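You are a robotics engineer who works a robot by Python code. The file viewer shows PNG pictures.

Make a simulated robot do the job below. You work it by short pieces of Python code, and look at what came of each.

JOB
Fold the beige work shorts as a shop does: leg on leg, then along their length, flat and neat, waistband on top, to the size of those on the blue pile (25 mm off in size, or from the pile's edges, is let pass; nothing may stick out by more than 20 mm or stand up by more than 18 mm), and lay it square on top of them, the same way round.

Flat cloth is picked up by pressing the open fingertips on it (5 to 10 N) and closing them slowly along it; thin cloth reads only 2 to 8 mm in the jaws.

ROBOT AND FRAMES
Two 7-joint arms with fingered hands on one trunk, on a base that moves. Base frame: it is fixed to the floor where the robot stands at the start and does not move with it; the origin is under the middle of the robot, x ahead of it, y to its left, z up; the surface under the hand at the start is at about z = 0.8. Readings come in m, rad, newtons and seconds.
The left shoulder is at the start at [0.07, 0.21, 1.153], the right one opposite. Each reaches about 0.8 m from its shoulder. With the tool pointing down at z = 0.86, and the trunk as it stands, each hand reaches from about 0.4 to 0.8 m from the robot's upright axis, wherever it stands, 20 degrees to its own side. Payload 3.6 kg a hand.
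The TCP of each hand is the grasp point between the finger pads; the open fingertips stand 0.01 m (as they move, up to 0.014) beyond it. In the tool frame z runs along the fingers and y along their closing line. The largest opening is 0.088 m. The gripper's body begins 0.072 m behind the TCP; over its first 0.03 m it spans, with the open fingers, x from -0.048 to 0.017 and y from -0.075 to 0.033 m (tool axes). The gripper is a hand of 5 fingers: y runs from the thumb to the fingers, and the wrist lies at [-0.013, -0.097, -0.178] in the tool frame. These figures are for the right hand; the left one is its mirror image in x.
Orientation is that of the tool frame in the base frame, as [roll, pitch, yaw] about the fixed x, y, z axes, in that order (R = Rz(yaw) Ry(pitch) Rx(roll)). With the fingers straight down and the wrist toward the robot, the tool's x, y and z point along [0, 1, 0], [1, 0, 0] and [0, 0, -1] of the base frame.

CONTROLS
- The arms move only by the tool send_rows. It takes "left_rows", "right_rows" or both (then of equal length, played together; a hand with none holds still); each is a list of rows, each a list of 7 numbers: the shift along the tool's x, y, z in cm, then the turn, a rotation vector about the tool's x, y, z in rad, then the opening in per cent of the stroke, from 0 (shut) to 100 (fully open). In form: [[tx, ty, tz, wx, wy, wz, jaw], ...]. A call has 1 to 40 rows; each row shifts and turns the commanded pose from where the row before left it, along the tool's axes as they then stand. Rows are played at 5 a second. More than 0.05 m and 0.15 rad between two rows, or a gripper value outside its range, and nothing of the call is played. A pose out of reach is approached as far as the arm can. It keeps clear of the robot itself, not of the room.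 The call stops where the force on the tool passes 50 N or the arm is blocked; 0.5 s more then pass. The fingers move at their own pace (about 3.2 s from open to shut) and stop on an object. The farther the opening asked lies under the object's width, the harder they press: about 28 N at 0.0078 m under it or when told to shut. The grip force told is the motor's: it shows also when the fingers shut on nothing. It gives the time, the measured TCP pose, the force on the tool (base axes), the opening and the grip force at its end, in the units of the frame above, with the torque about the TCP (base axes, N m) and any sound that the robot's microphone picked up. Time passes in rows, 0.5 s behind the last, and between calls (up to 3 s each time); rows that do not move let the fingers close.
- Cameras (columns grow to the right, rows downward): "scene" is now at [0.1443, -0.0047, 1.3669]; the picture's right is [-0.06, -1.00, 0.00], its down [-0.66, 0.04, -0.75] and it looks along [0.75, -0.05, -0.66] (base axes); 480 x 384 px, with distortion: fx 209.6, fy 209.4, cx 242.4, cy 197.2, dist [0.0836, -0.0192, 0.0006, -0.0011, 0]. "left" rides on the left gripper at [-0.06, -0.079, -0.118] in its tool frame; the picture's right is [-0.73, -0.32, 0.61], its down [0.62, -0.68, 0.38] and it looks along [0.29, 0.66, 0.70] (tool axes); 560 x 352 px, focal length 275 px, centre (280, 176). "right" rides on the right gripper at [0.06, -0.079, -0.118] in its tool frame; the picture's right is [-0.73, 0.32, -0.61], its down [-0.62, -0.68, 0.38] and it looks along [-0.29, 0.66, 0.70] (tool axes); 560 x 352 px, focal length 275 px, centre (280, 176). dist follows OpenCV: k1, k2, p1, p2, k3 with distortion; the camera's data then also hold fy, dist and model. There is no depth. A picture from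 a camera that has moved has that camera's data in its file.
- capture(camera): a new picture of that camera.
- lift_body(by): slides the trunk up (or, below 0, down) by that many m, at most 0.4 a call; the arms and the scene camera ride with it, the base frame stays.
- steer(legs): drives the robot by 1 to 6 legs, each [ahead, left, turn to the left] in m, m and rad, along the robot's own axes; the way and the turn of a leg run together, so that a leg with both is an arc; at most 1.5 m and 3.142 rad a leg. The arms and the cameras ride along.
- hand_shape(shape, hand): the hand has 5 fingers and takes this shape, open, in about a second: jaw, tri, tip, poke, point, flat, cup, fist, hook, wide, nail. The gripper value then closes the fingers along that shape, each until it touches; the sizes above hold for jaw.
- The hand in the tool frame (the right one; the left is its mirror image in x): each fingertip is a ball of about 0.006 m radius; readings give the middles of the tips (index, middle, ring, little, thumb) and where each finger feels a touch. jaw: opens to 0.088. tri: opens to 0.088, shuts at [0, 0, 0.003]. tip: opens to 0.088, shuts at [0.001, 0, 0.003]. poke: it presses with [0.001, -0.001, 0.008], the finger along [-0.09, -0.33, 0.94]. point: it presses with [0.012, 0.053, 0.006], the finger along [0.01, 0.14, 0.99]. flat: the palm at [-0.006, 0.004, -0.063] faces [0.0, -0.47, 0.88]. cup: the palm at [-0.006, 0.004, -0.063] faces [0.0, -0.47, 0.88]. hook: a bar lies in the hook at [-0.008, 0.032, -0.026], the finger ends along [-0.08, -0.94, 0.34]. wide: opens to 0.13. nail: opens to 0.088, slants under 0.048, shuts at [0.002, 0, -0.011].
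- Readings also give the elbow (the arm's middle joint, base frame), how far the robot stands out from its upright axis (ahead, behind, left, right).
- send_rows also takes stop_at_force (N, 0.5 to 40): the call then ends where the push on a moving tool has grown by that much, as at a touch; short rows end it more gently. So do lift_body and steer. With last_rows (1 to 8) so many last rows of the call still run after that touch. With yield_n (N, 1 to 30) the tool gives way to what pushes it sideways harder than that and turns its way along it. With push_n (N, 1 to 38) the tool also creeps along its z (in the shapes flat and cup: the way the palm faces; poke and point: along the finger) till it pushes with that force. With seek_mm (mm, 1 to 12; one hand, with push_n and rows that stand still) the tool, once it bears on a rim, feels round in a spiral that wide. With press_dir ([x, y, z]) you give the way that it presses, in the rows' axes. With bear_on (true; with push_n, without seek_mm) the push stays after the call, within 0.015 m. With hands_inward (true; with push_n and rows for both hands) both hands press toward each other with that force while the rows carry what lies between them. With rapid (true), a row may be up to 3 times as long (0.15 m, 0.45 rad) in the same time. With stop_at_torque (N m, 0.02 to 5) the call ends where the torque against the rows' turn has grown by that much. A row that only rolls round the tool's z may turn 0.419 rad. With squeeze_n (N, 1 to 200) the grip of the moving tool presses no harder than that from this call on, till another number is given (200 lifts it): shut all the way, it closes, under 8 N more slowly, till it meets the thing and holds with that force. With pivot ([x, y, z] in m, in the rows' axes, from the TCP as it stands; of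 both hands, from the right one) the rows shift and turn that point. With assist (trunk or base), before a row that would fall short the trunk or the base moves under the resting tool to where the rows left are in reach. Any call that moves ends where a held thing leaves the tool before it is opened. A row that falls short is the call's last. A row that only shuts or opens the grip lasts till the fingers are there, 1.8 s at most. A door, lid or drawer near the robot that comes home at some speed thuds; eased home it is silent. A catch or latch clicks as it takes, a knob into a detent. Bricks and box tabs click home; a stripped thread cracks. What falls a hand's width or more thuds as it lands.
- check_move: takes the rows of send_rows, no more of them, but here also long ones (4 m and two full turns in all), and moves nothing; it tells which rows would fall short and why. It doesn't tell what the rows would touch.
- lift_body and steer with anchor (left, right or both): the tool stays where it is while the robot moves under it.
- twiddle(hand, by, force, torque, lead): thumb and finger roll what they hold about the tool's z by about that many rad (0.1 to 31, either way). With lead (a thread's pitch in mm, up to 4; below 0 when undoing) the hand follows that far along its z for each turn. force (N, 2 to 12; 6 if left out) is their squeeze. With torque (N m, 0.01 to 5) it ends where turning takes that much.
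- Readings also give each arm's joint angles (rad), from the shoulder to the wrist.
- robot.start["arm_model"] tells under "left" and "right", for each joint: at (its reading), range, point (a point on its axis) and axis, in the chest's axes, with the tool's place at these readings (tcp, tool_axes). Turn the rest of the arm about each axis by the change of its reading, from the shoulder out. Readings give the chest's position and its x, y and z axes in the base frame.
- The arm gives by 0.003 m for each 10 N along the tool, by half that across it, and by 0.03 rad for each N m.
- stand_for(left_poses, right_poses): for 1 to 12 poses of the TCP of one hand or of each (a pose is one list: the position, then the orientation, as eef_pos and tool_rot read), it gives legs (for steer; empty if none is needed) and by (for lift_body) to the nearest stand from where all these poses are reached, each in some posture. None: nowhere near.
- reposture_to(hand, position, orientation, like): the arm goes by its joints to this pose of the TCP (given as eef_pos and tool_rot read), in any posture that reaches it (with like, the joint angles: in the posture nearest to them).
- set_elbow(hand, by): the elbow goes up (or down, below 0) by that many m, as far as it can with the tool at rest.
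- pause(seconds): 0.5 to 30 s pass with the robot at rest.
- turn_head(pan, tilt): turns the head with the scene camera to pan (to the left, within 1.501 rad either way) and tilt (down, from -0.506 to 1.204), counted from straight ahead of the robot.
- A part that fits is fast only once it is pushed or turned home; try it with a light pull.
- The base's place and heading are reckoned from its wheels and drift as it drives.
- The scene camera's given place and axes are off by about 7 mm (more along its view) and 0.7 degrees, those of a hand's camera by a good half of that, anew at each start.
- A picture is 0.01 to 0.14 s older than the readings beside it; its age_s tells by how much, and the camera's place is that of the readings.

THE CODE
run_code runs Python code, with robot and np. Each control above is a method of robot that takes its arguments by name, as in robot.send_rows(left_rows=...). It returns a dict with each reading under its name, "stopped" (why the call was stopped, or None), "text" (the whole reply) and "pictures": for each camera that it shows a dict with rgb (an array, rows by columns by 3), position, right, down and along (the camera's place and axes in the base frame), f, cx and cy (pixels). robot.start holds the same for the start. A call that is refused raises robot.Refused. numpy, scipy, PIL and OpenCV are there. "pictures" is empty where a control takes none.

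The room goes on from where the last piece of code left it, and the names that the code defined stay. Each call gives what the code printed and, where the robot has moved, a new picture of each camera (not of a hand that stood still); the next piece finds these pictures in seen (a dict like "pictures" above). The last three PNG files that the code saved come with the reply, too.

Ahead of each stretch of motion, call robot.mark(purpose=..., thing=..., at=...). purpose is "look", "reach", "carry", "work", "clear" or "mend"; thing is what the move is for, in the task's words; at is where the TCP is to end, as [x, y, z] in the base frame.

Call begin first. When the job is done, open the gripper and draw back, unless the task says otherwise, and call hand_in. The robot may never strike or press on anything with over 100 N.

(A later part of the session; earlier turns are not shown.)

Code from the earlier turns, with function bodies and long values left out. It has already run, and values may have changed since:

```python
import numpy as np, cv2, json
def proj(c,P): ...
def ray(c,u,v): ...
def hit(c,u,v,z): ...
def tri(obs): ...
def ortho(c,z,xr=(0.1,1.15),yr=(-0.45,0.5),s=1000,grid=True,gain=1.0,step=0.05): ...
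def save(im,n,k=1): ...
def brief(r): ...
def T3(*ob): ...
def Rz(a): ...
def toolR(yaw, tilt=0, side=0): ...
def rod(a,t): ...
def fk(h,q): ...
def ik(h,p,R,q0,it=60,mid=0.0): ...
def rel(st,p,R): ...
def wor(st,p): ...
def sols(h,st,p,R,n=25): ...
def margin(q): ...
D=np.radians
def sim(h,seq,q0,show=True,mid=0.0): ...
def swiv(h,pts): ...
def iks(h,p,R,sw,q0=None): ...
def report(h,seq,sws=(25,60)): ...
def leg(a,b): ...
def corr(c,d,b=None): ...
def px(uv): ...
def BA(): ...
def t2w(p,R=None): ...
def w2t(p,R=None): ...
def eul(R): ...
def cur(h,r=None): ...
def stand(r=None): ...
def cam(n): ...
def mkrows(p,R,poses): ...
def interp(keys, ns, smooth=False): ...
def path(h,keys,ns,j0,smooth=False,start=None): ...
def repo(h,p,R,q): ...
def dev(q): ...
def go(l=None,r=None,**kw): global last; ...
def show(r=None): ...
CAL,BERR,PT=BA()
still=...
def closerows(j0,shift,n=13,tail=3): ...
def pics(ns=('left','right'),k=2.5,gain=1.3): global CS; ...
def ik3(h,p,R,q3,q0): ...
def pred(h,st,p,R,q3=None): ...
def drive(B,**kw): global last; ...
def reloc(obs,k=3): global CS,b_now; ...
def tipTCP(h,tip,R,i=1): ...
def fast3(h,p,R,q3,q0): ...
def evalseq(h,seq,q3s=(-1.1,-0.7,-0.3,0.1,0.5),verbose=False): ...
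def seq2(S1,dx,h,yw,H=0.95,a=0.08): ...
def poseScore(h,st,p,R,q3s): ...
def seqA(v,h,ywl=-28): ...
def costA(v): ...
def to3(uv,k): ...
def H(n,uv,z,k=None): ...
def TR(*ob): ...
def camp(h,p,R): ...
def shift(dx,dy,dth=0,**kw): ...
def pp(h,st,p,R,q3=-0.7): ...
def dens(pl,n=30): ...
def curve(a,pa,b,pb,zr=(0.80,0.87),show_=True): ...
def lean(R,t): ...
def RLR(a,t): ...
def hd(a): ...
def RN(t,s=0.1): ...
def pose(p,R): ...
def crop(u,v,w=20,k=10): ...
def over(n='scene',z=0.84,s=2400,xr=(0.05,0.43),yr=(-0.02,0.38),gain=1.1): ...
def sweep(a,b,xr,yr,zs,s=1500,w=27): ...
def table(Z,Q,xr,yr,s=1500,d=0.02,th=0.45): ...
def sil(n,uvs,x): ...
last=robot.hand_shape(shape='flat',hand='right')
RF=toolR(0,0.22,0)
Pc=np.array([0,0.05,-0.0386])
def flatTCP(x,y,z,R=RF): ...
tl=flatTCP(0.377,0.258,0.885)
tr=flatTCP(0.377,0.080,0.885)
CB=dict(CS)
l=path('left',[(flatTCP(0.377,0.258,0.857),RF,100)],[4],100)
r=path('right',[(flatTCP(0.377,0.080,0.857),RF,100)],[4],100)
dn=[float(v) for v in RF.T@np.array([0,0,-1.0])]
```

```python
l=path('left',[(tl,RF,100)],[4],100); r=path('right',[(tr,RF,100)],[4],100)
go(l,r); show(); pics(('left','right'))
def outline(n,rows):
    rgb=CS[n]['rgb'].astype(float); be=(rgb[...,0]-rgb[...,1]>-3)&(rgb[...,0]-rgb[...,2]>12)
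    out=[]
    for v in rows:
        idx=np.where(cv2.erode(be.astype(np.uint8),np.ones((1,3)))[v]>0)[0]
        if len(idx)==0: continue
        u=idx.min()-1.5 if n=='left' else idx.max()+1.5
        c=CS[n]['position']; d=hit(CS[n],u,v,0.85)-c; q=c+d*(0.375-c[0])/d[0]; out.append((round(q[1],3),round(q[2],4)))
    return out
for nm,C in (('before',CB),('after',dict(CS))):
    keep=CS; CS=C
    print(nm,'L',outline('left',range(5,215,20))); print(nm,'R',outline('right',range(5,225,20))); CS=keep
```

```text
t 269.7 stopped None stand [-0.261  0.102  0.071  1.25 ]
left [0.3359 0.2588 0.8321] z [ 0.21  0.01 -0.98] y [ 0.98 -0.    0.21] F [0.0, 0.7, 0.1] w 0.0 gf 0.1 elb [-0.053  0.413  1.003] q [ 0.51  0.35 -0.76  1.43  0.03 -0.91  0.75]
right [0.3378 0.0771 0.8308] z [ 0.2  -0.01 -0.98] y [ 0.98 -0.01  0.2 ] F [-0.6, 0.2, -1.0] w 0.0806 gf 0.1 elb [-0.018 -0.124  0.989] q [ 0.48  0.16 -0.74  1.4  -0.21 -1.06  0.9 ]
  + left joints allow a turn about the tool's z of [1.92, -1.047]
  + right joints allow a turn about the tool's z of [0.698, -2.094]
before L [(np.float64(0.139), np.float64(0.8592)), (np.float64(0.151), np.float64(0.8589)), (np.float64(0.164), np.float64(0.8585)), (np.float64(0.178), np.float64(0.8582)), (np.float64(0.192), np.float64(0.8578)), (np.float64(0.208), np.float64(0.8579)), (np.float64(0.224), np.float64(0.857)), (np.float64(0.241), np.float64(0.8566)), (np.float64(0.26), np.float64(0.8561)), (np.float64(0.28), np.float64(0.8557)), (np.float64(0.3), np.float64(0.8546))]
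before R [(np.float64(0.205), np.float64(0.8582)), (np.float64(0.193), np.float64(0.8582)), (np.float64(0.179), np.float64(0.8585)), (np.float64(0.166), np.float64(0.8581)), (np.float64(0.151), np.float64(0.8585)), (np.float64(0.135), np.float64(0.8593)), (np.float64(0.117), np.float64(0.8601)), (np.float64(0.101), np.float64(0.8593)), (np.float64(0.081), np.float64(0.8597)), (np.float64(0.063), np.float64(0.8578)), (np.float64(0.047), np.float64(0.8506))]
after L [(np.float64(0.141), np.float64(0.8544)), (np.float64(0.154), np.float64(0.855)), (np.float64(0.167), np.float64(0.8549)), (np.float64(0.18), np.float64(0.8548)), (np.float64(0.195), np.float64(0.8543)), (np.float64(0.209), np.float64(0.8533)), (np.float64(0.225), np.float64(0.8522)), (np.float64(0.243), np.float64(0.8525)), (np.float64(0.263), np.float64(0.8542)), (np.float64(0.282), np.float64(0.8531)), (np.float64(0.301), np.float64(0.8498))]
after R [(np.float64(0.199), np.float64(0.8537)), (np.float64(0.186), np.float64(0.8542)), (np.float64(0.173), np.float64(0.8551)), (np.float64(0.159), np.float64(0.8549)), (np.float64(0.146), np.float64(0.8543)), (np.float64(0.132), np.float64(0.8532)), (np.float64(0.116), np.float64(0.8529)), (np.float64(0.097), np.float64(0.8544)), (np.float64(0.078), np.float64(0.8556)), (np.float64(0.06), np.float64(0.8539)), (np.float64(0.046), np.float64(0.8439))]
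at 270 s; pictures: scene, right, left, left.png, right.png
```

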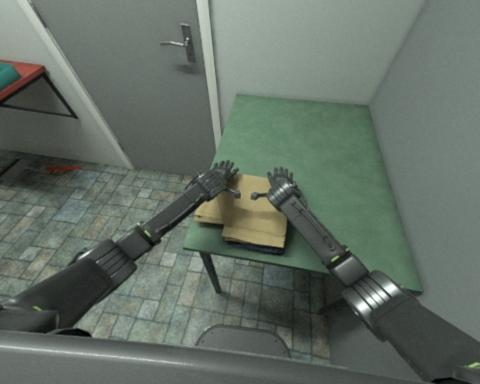

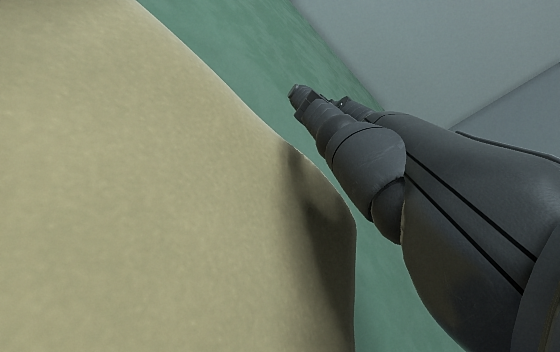

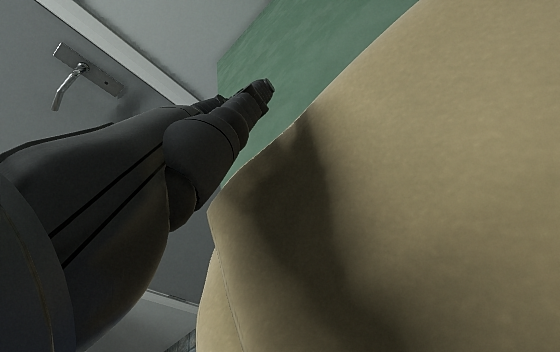

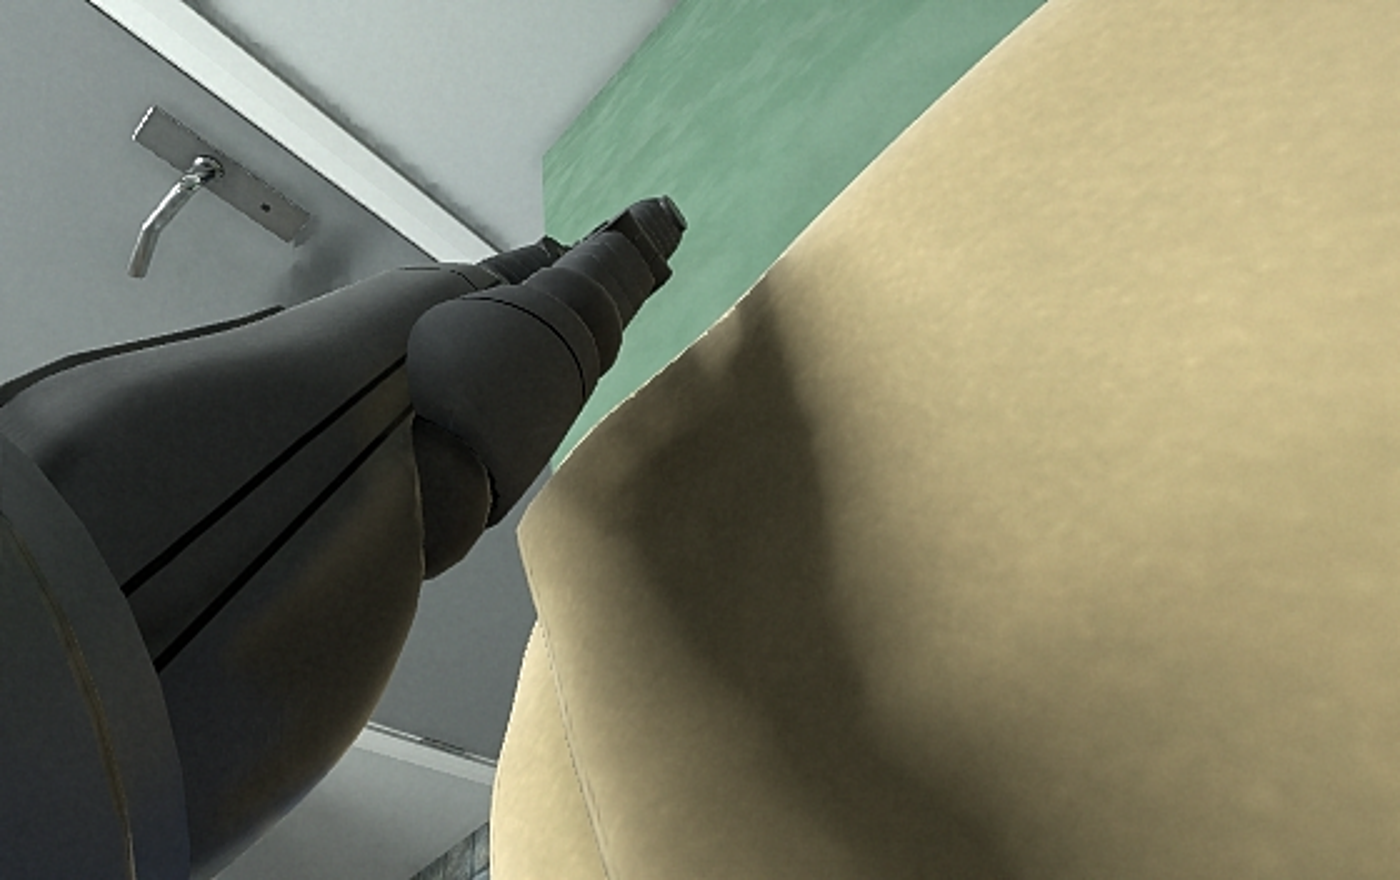

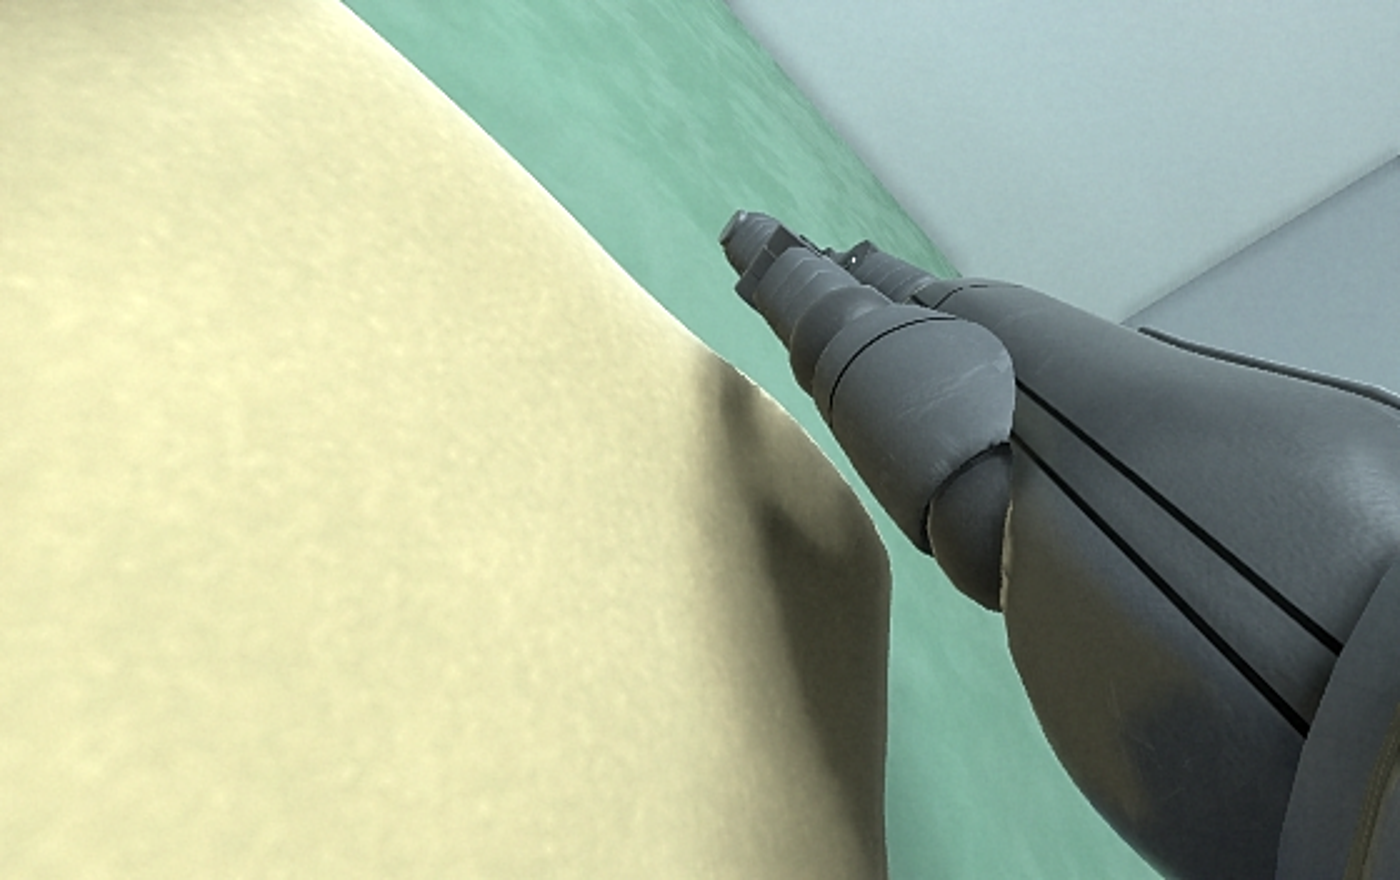

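```python
RL=toolR(D(-35),0.3,0); RR=toolR(D(12),0.35,0)
robot.mark(purpose='clear',thing='folded beige shorts',at=list(w2t([0.15,0.0,0.975])))
l=path('left',[(np.array([0.32,0.275,0.89]),toolR(D(-4),0.24,0),100),(np.array([0.24,0.35,0.945]),toolR(D(-20),0.28,0),100),(np.array([0.16,0.42,0.965]),RL,100)],[3,4,4],100,smooth=True)
r=path('right',[(np.array([0.32,0.07,0.89]),toolR(D(2),0.24,0),100),(np.array([0.24,0.035,0.95]),toolR(D(7),0.3,0),100),(np.array([0.15,0.0,0.975]),RR,100)],[3,4,4],100,smooth=True)
print(robot.check_move(left_rows=l,right_rows=r)['text'][:60])
for q3 in (-0.6,-0.75,-0.9): pred('right',stand(),np.array([0.15,0.0,0.975]),RR,q3)
pred('left',stand(),np.array([0.16,0.42,0.965]),RL)
```

```text
right hand would fall short: row 11 (row 11: joint 4 at its 
r [0.15  0.    0.975] e 0.002 q [ 0.02  0.65 -0.6   2.51 -0.11 -1.33  0.78] elb [-0.137 -0.274  0.997] wr [ 0.006 -0.043  1.108] wr rel [ 0.26 -0.16 -0.14]
r [0.15  0.    0.975] e 0.002 q [ 0.16  0.77 -0.75  2.51 -0.1  -1.35  0.95] elb [-0.108 -0.3    1.024] wr [ 0.006 -0.043  1.108] wr rel [ 0.26 -0.16 -0.14]
r [0.15  0.    0.975] e 0.002 q [ 0.29  0.86 -0.9   2.51 -0.1  -1.36  1.08] elb [-0.084 -0.315  1.048] wr [ 0.006 -0.043  1.108] wr rel [ 0.26 -0.16 -0.14]
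l [0.16  0.42  0.965] e 0.000 q [ 0.3   1.51 -0.76  2.07  1.57 -0.27 -0.34] elb [-0.199  0.622  1.219] wr [0.048 0.513 1.106] wr rel [ 0.34  0.39 -0.14]
at 270 s; pictures: scene
```

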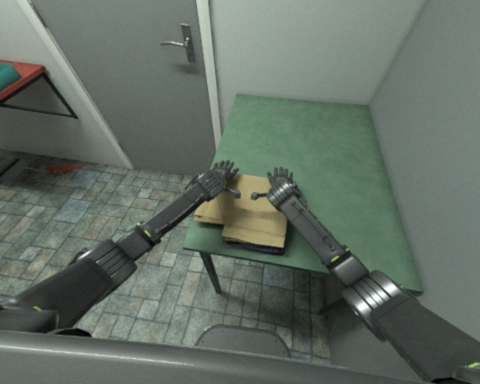

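```python
RL=toolR(D(-35),0.25,0); RR=toolR(D(8),0.28,0)
PL=np.array([0.2,0.42,0.96]); PR=np.array([0.27,-0.04,0.96])
for q3 in (-0.6,-0.75,-0.9): pred('right',stand(),PR,RR,q3)
l=path('left',[(np.array([0.325,0.275,0.89]),toolR(D(-4),0.24,0),100),(np.array([0.265,0.35,0.942]),toolR(D(-20),0.25,0),100),(PL,RL,100)],[3,4,4],100,smooth=True)
r=path('right',[(np.array([0.33,0.068,0.89]),toolR(D(1),0.24,0),100),(np.array([0.30,0.015,0.942]),toolR(D(4),0.26,0),100),(PR,RR,100)],[3,4,4],100,smooth=True)
print(robot.check_move(left_rows=l,right_rows=r)['text'][:60])
```

```text
r [ 0.27 -0.04  0.96] e 0.000 q [ 0.35  0.7  -0.6   2.11  0.19 -1.21  0.78] elb [-0.06  -0.281  1.029] wr [ 0.131 -0.072  1.104] wr rel [ 0.38 -0.2  -0.15]
r [ 0.27 -0.04  0.96] e 0.000 q [ 0.46  0.8  -0.75  2.11  0.21 -1.19  0.92] elb [-0.045 -0.301  1.056] wr [ 0.131 -0.072  1.104] wr rel [ 0.38 -0.2  -0.15]
r [ 0.27 -0.04  0.96] e 0.000 q [ 0.57  0.87 -0.9   2.11  0.22 -1.16  1.03] elb [-0.032 -0.314  1.08 ] wr [ 0.131 -0.072  1.104] wr rel [ 0.38 -0.2  -0.15]
every row is in reach
left fingertips at the last pose, as n
at 270 s; pictures: scene
```

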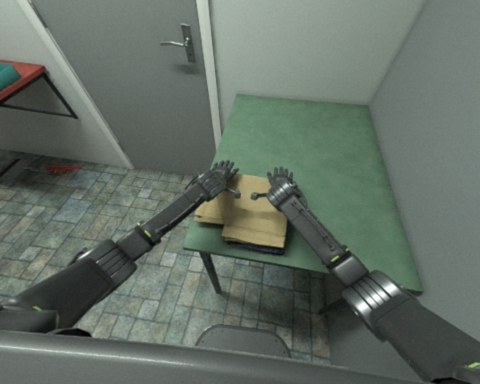

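```python
RR=toolR(0,0.25,0); PR=np.array([0.30,0.012,0.965])
for q3 in (-0.6,-0.75,-0.9): pred('right',stand(),PR,RR,q3)
r=path('right',[(np.array([0.333,0.07,0.89]),toolR(0,0.23,0),100),(np.array([0.318,0.04,0.942]),toolR(0,0.24,0),100),(PR,RR,100)],[3,4,4],100,smooth=True)
robot.mark(purpose='clear',thing='folded beige shorts',at=list(w2t(PR)))
print(robot.check_move(left_rows=l,right_rows=r)['text'][:30])
go(l,r); show(); pics(('left','right','scene'))
```

```text
r [0.3   0.012 0.965] e 0.000 q [ 0.44  0.38 -0.59  1.96 -0.02 -1.41  0.74] elb [-0.028 -0.191  0.997] wr [ 0.162 -0.001  1.113] wr rel [ 0.42 -0.13 -0.14]
r [0.3   0.012 0.965] e 0.000 q [ 0.54  0.5  -0.75  1.96  0.06 -1.41  0.9 ] elb [-0.008 -0.221  1.023] wr [ 0.162 -0.001  1.113] wr rel [ 0.42 -0.13 -0.14]
r [0.3   0.012 0.965] e 0.000 q [ 0.65  0.58 -0.9   1.96  0.12 -1.39  1.04] elb [ 0.008 -0.241  1.049] wr [ 0.162 -0.001  1.113] wr rel [ 0.42 -0.13 -0.14]
every row is in reach
left fin
t 272.8 stopped None stand [-0.262  0.103  0.071  1.25 ]
left [0.1997 0.4206 0.9593] z [ 0.21 -0.14 -0.97] y [ 0.79 -0.56  0.25] F [-0.4, 0.6, 0.6] w 0.0 gf 0.1 elb [-0.174  0.612  1.175] q [ 0.41  1.34 -0.73  1.95  1.48 -0.48 -0.3 ]
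right [0.3002 0.0131 0.9653] z [ 0.25  0.   -0.97] y [0.97 0.   0.25] F [-0.1, 0.2, 0.3] w 0.0806 gf 0.0 elb [-0.041 -0.167  0.983] q [ 0.38  0.29 -0.5   1.96 -0.07 -1.41  0.62]
  + left joints allow a turn about the tool's z of [2.967, 0.0]
  + right joints allow a turn about the tool's z of [0.0, -3.84]
at 273 s; pictures: scene, right, left, left.png, right.png, scene.png
```

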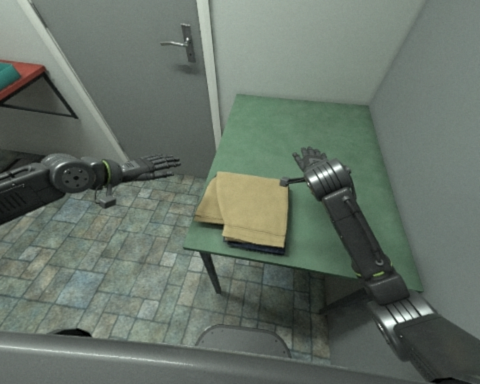

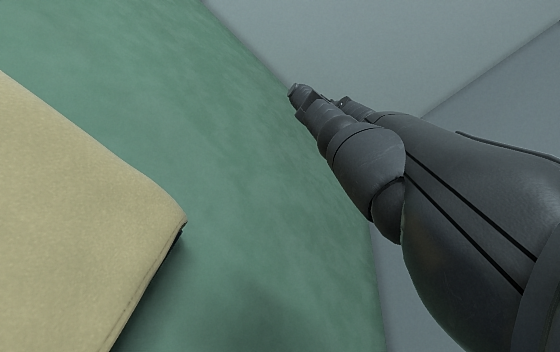

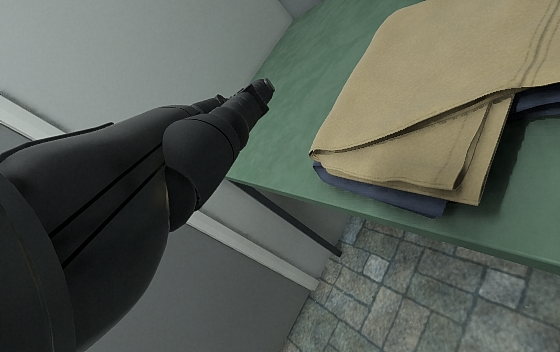

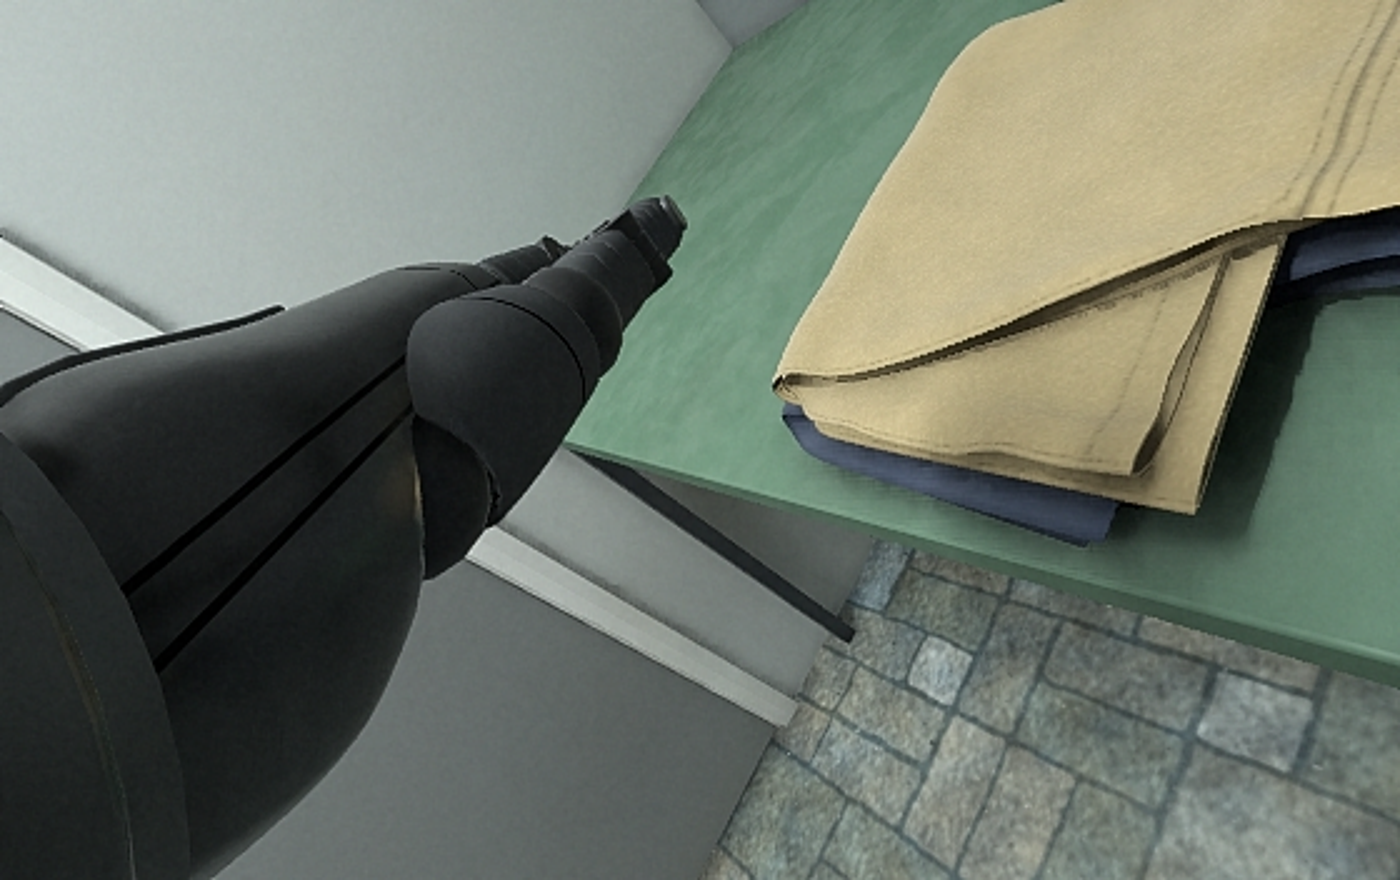

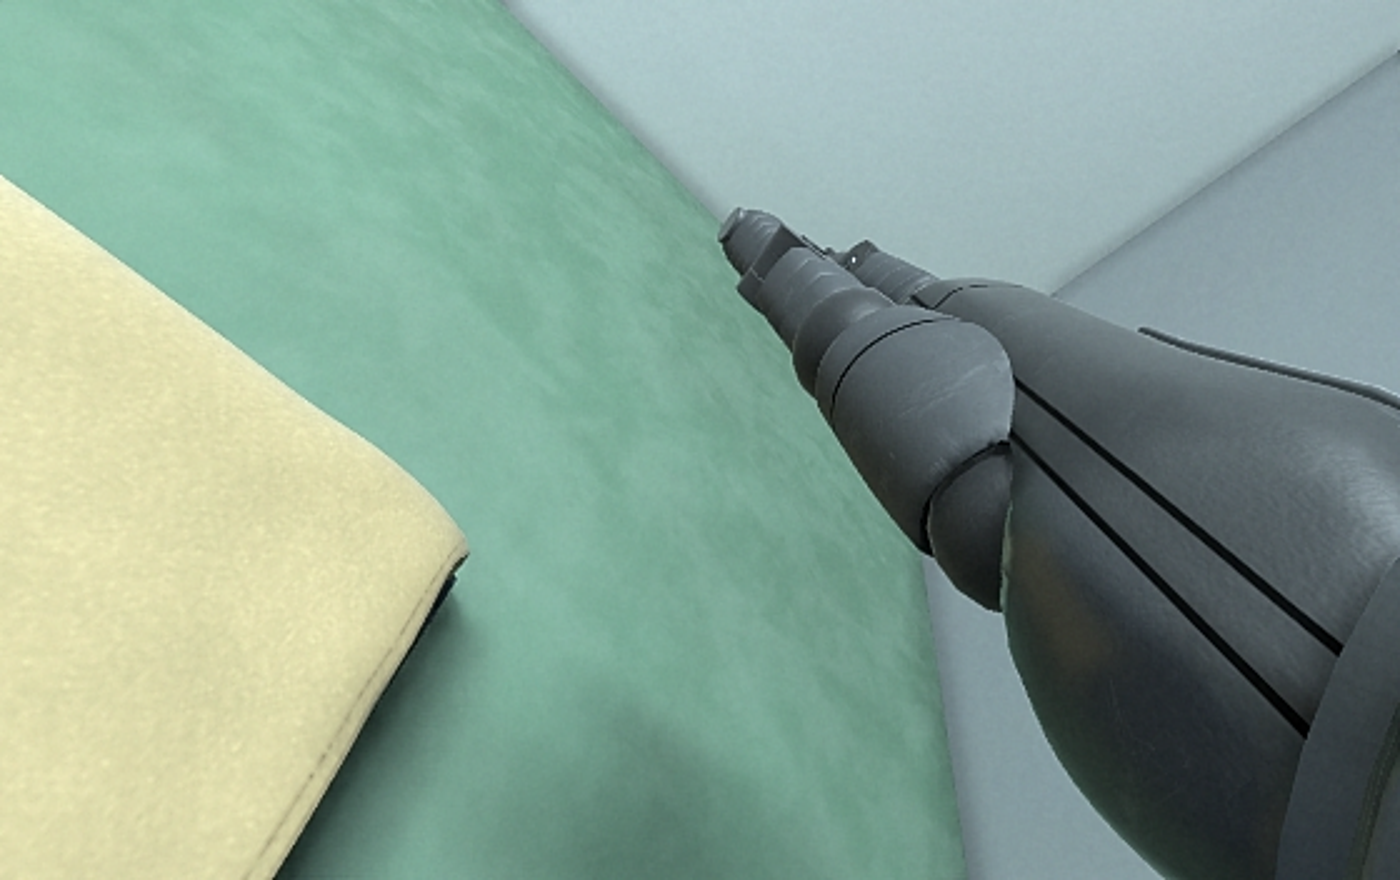

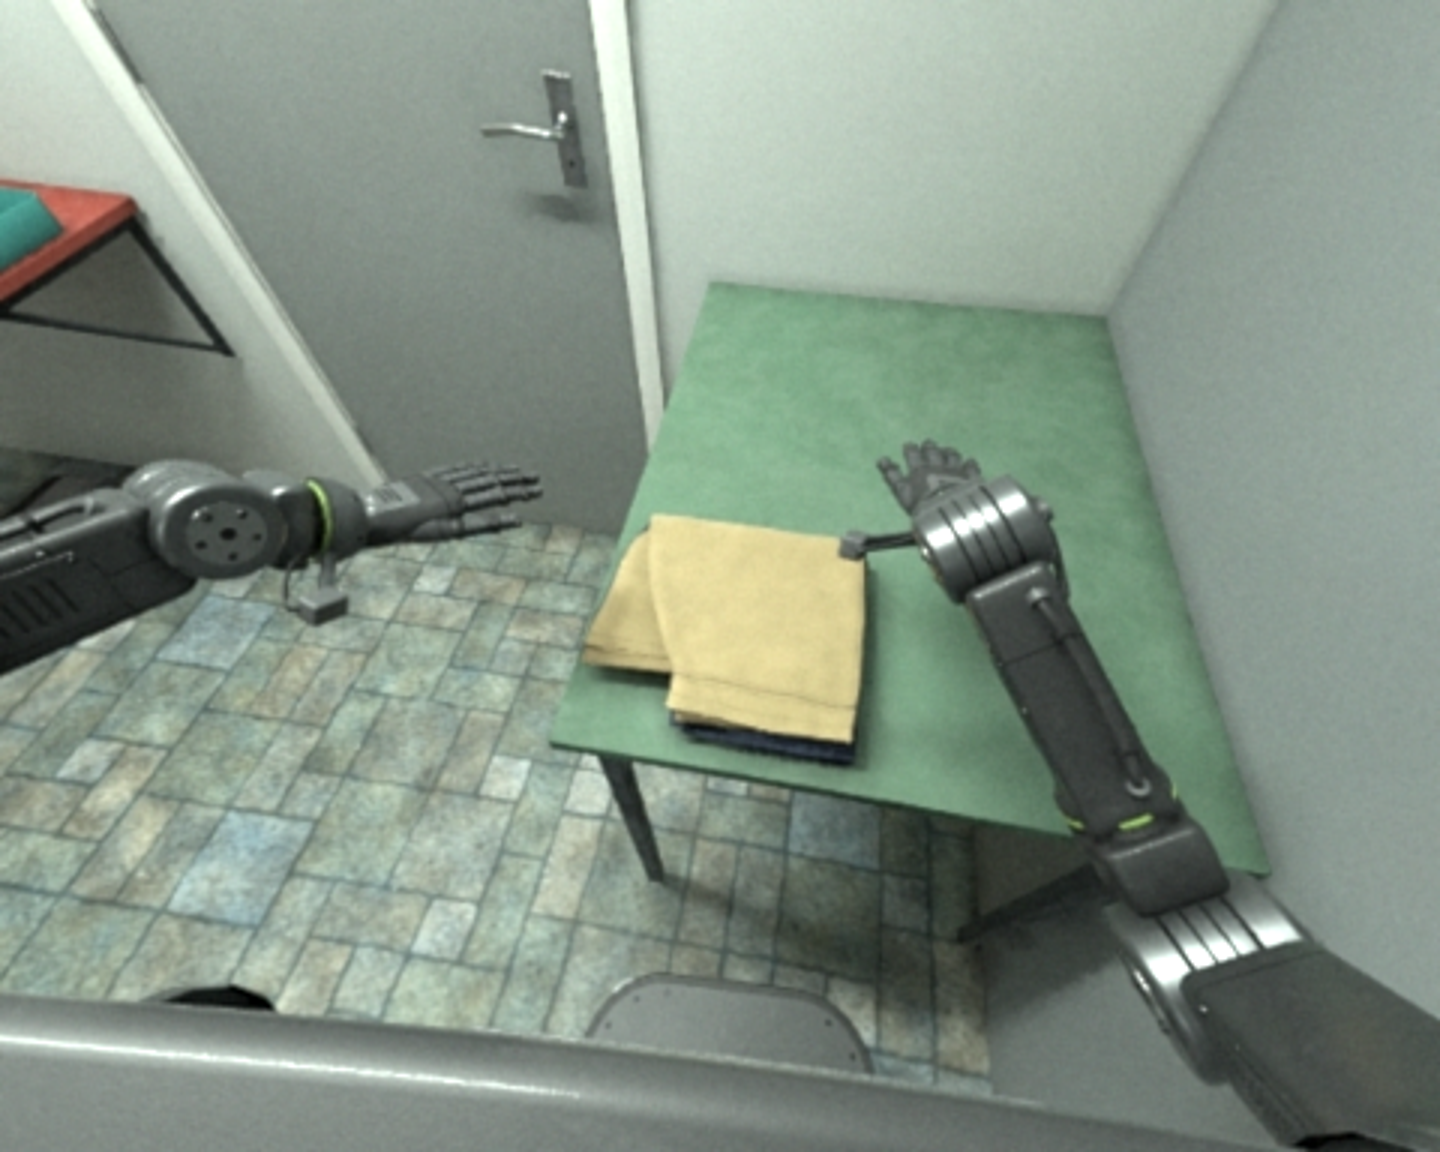

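```python
save(cv2.resize(np.ascontiguousarray(np.clip(CS['left']['rgb'][60:240,380:560]*1.4,0,255).astype(np.uint8)),None,fx=6,fy=6,interpolation=cv2.INTER_CUBIC),'c1.png')
save(cv2.resize(np.ascontiguousarray(CS['scene']['rgb'][160:270,180:305]),None,fx=9,fy=9,interpolation=cv2.INTER_CUBIC),'c2.png')
print('bottom hem corner',TR(('left',(1195,513)),('scene',(583,663))))
print('top hem corner',TR(('left',(1135,473)),('scene',(586,647))))
print('nose L',TR(('left',(775,380)),('scene',(652,515))))
for uv in [(1117,503),(1103,540),(1088,545)]: print('pile',uv,[np.round(H('left',uv,z),3) for z in (0.803,0.812,0.82,0.825)])
for uv in [(1195,513),(1240,370),(1283,240)]: print('hem',uv,[np.round(H('left',uv,z),3) for z in (0.825,0.83,0.835)])
print(np.round((proj(CS['left'],PT['pH1'])+.5)*2.5-.5))
save(over(z=0.84),'o_scene.png')
```

```text
bottom hem corner (array([0.1688, 0.3288, 0.8286]), [array([-1. , -0.4]), array([-0.1,  0.2])])
top hem corner (array([0.1811, 0.3262, 0.8444]), [array([0., 0.]), array([ 0., -0.])])
nose L (array([0.3753, 0.2998, 0.8488]), [array([-1.1, -0.1]), array([0.1, 0.4])])
pile (1117, 503) [array([0.203, 0.318, 0.803]), array([0.199, 0.322, 0.812]), array([0.195, 0.326, 0.82 ]), array([0.192, 0.328, 0.825])]
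pile (1103, 540) [array([0.203, 0.334, 0.803]), array([0.198, 0.337, 0.812]), array([0.194, 0.341, 0.82 ]), array([0.192, 0.343, 0.825])]
pile (1088, 545) [array([0.207, 0.337, 0.803]), array([0.203, 0.34 , 0.812]), array([0.198, 0.344, 0.82 ]), array([0.196, 0.346, 0.825])]
hem (1195, 513) [array([0.169, 0.327, 0.825]), array([0.167, 0.33 , 0.83 ]), array([0.165, 0.332, 0.835])]
hem (1240, 370) [array([0.172, 0.272, 0.825]), array([0.17 , 0.275, 0.83 ]), array([0.168, 0.279, 0.835])]
hem (1283, 240) [array([0.175, 0.214, 0.825]), array([0.173, 0.219, 0.83 ]), array([0.171, 0.224, 0.835])]
[1099.  521.]
at 273 s; pictures: c1.png, c2.png, o_scene.png
```

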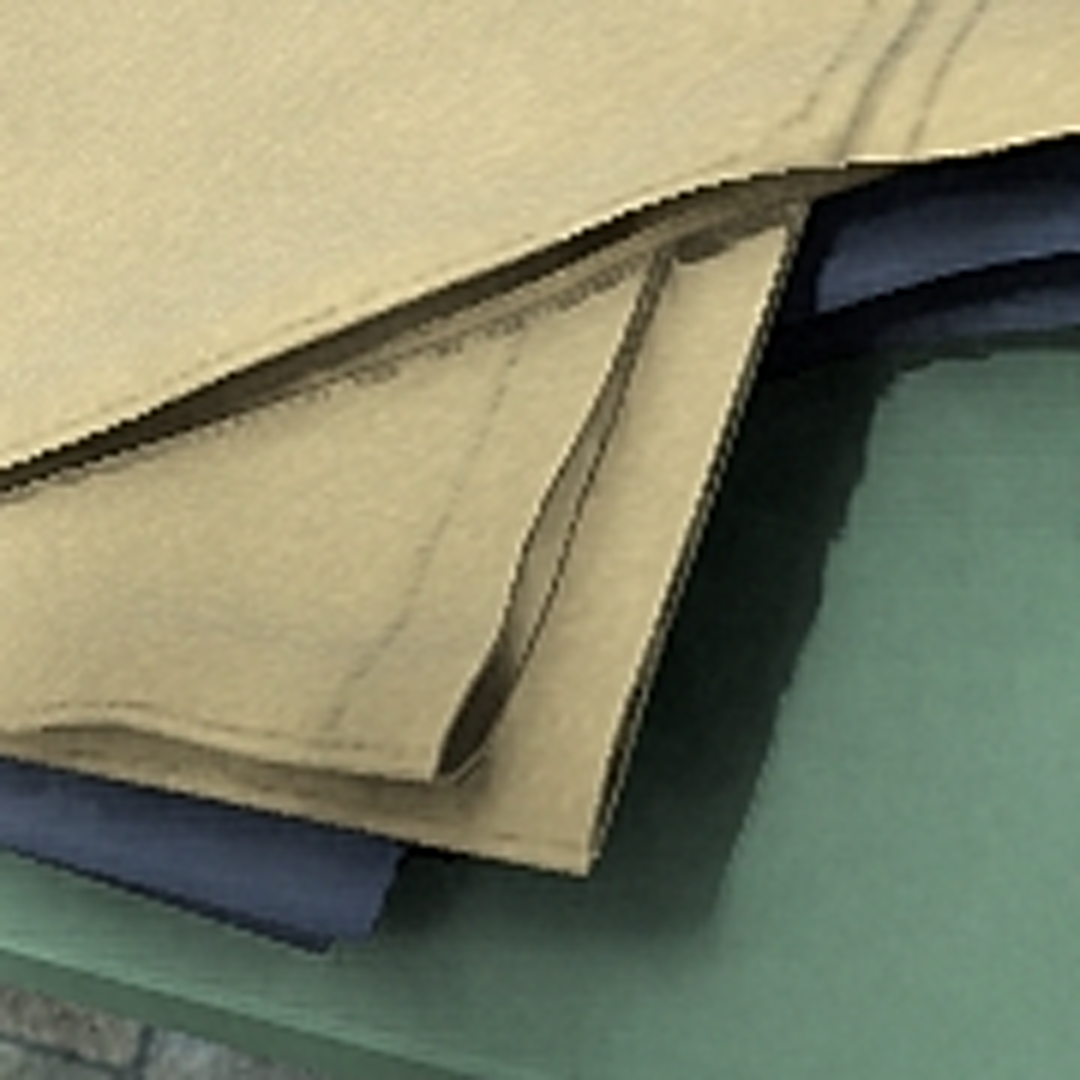

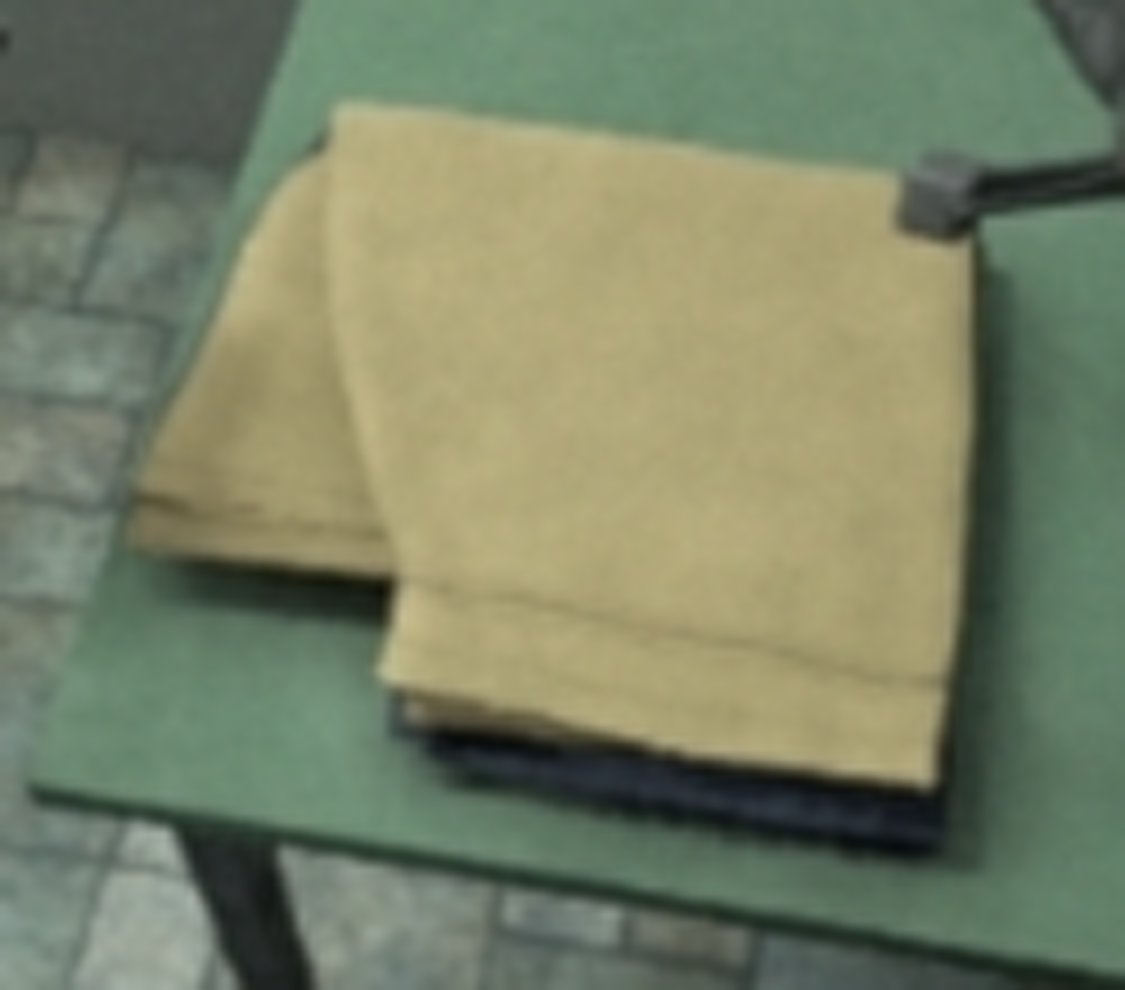

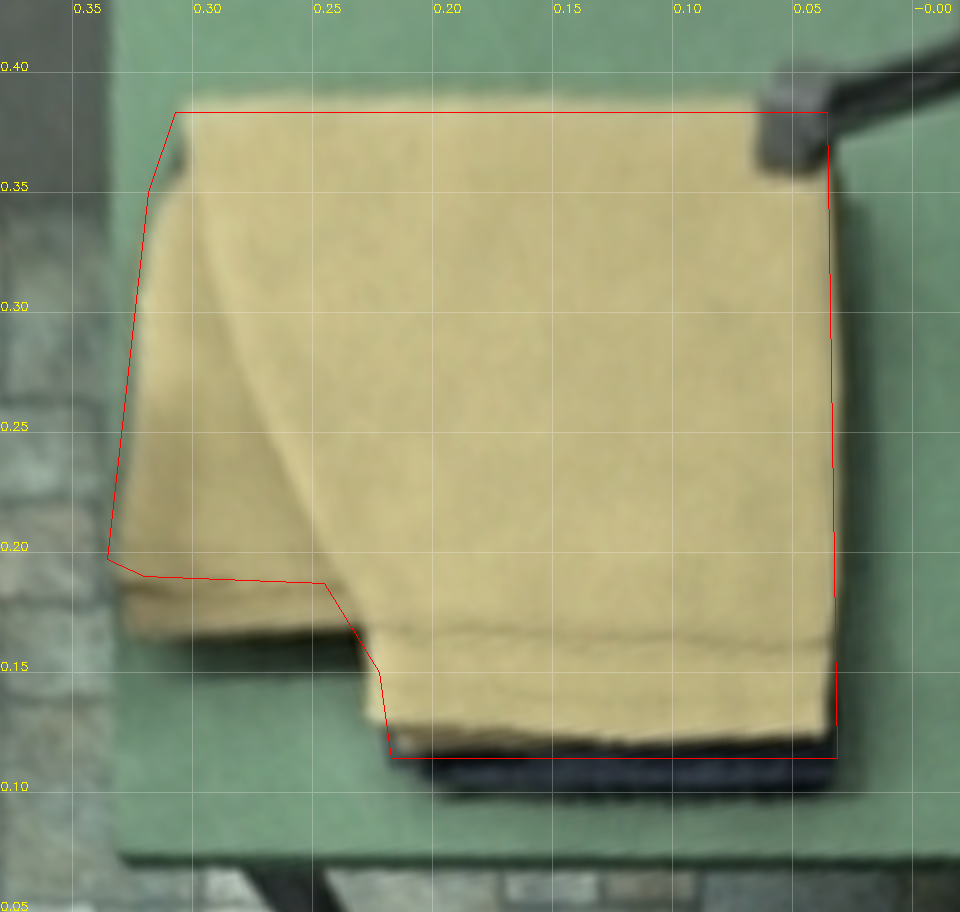

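```python
robot.mark(purpose='mend',thing='folded beige shorts',at=list(w2t([0.324,0.08,0.853])))
last=robot.hand_shape(shape='jaw',hand='left'); last=robot.hand_shape(shape='jaw',hand='right')
RL,RR=RN(-0.04)
l=path('left',[(np.array([0.27,0.33,0.925]),toolR(D(-15),0.1,-0.05),70),(np.array([0.322,0.262,0.885]),RL,47),(np.array([0.323,0.26,0.854]),RL,47)],[5,5,4],100,smooth=True)
r=path('right',[(np.array([0.312,0.05,0.925]),toolR(0,0.1,0.05),70),(np.array([0.322,0.079,0.885]),RR,47),(np.array([0.323,0.08,0.854]),RR,47)],[5,5,4],100,smooth=True)
print(robot.check_move(left_rows=l,right_rows=r)['text'][:30])
go(l,r); show(); pics(('left','right','scene')); CB=dict(CS)
```

```text
every row is in reach
left fin
t 278.3 stopped None stand [-0.261  0.102  0.071  1.25 ]
left [0.323  0.2593 0.8543] z [-0.04 -0.1  -0.99] y [ 1.   -0.   -0.04] F [0.1, 1.0, 1.8] w 0.041 gf 0.0 elb [-0.021  0.439  1.04 ] q [ 0.68  0.44 -0.86  1.42  0.48 -1.08  0.7 ]
right [0.323  0.0791 0.8543] z [-0.04  0.1  -0.99] y [ 1.   -0.   -0.04] F [0.7, -0.4, 1.2] w 0.0414 gf 0.1 elb [ 0.008 -0.14   1.009] q [ 0.58  0.22 -0.74  1.44  0.18 -1.24  0.82]
  + left joints allow a turn about the tool's z of [1.571, -0.524]
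  + right joints allow a turn about the tool's z of [0.349, -1.745]
at 278 s; pictures: scene, right, left, left.png, right.png, scene.png
```

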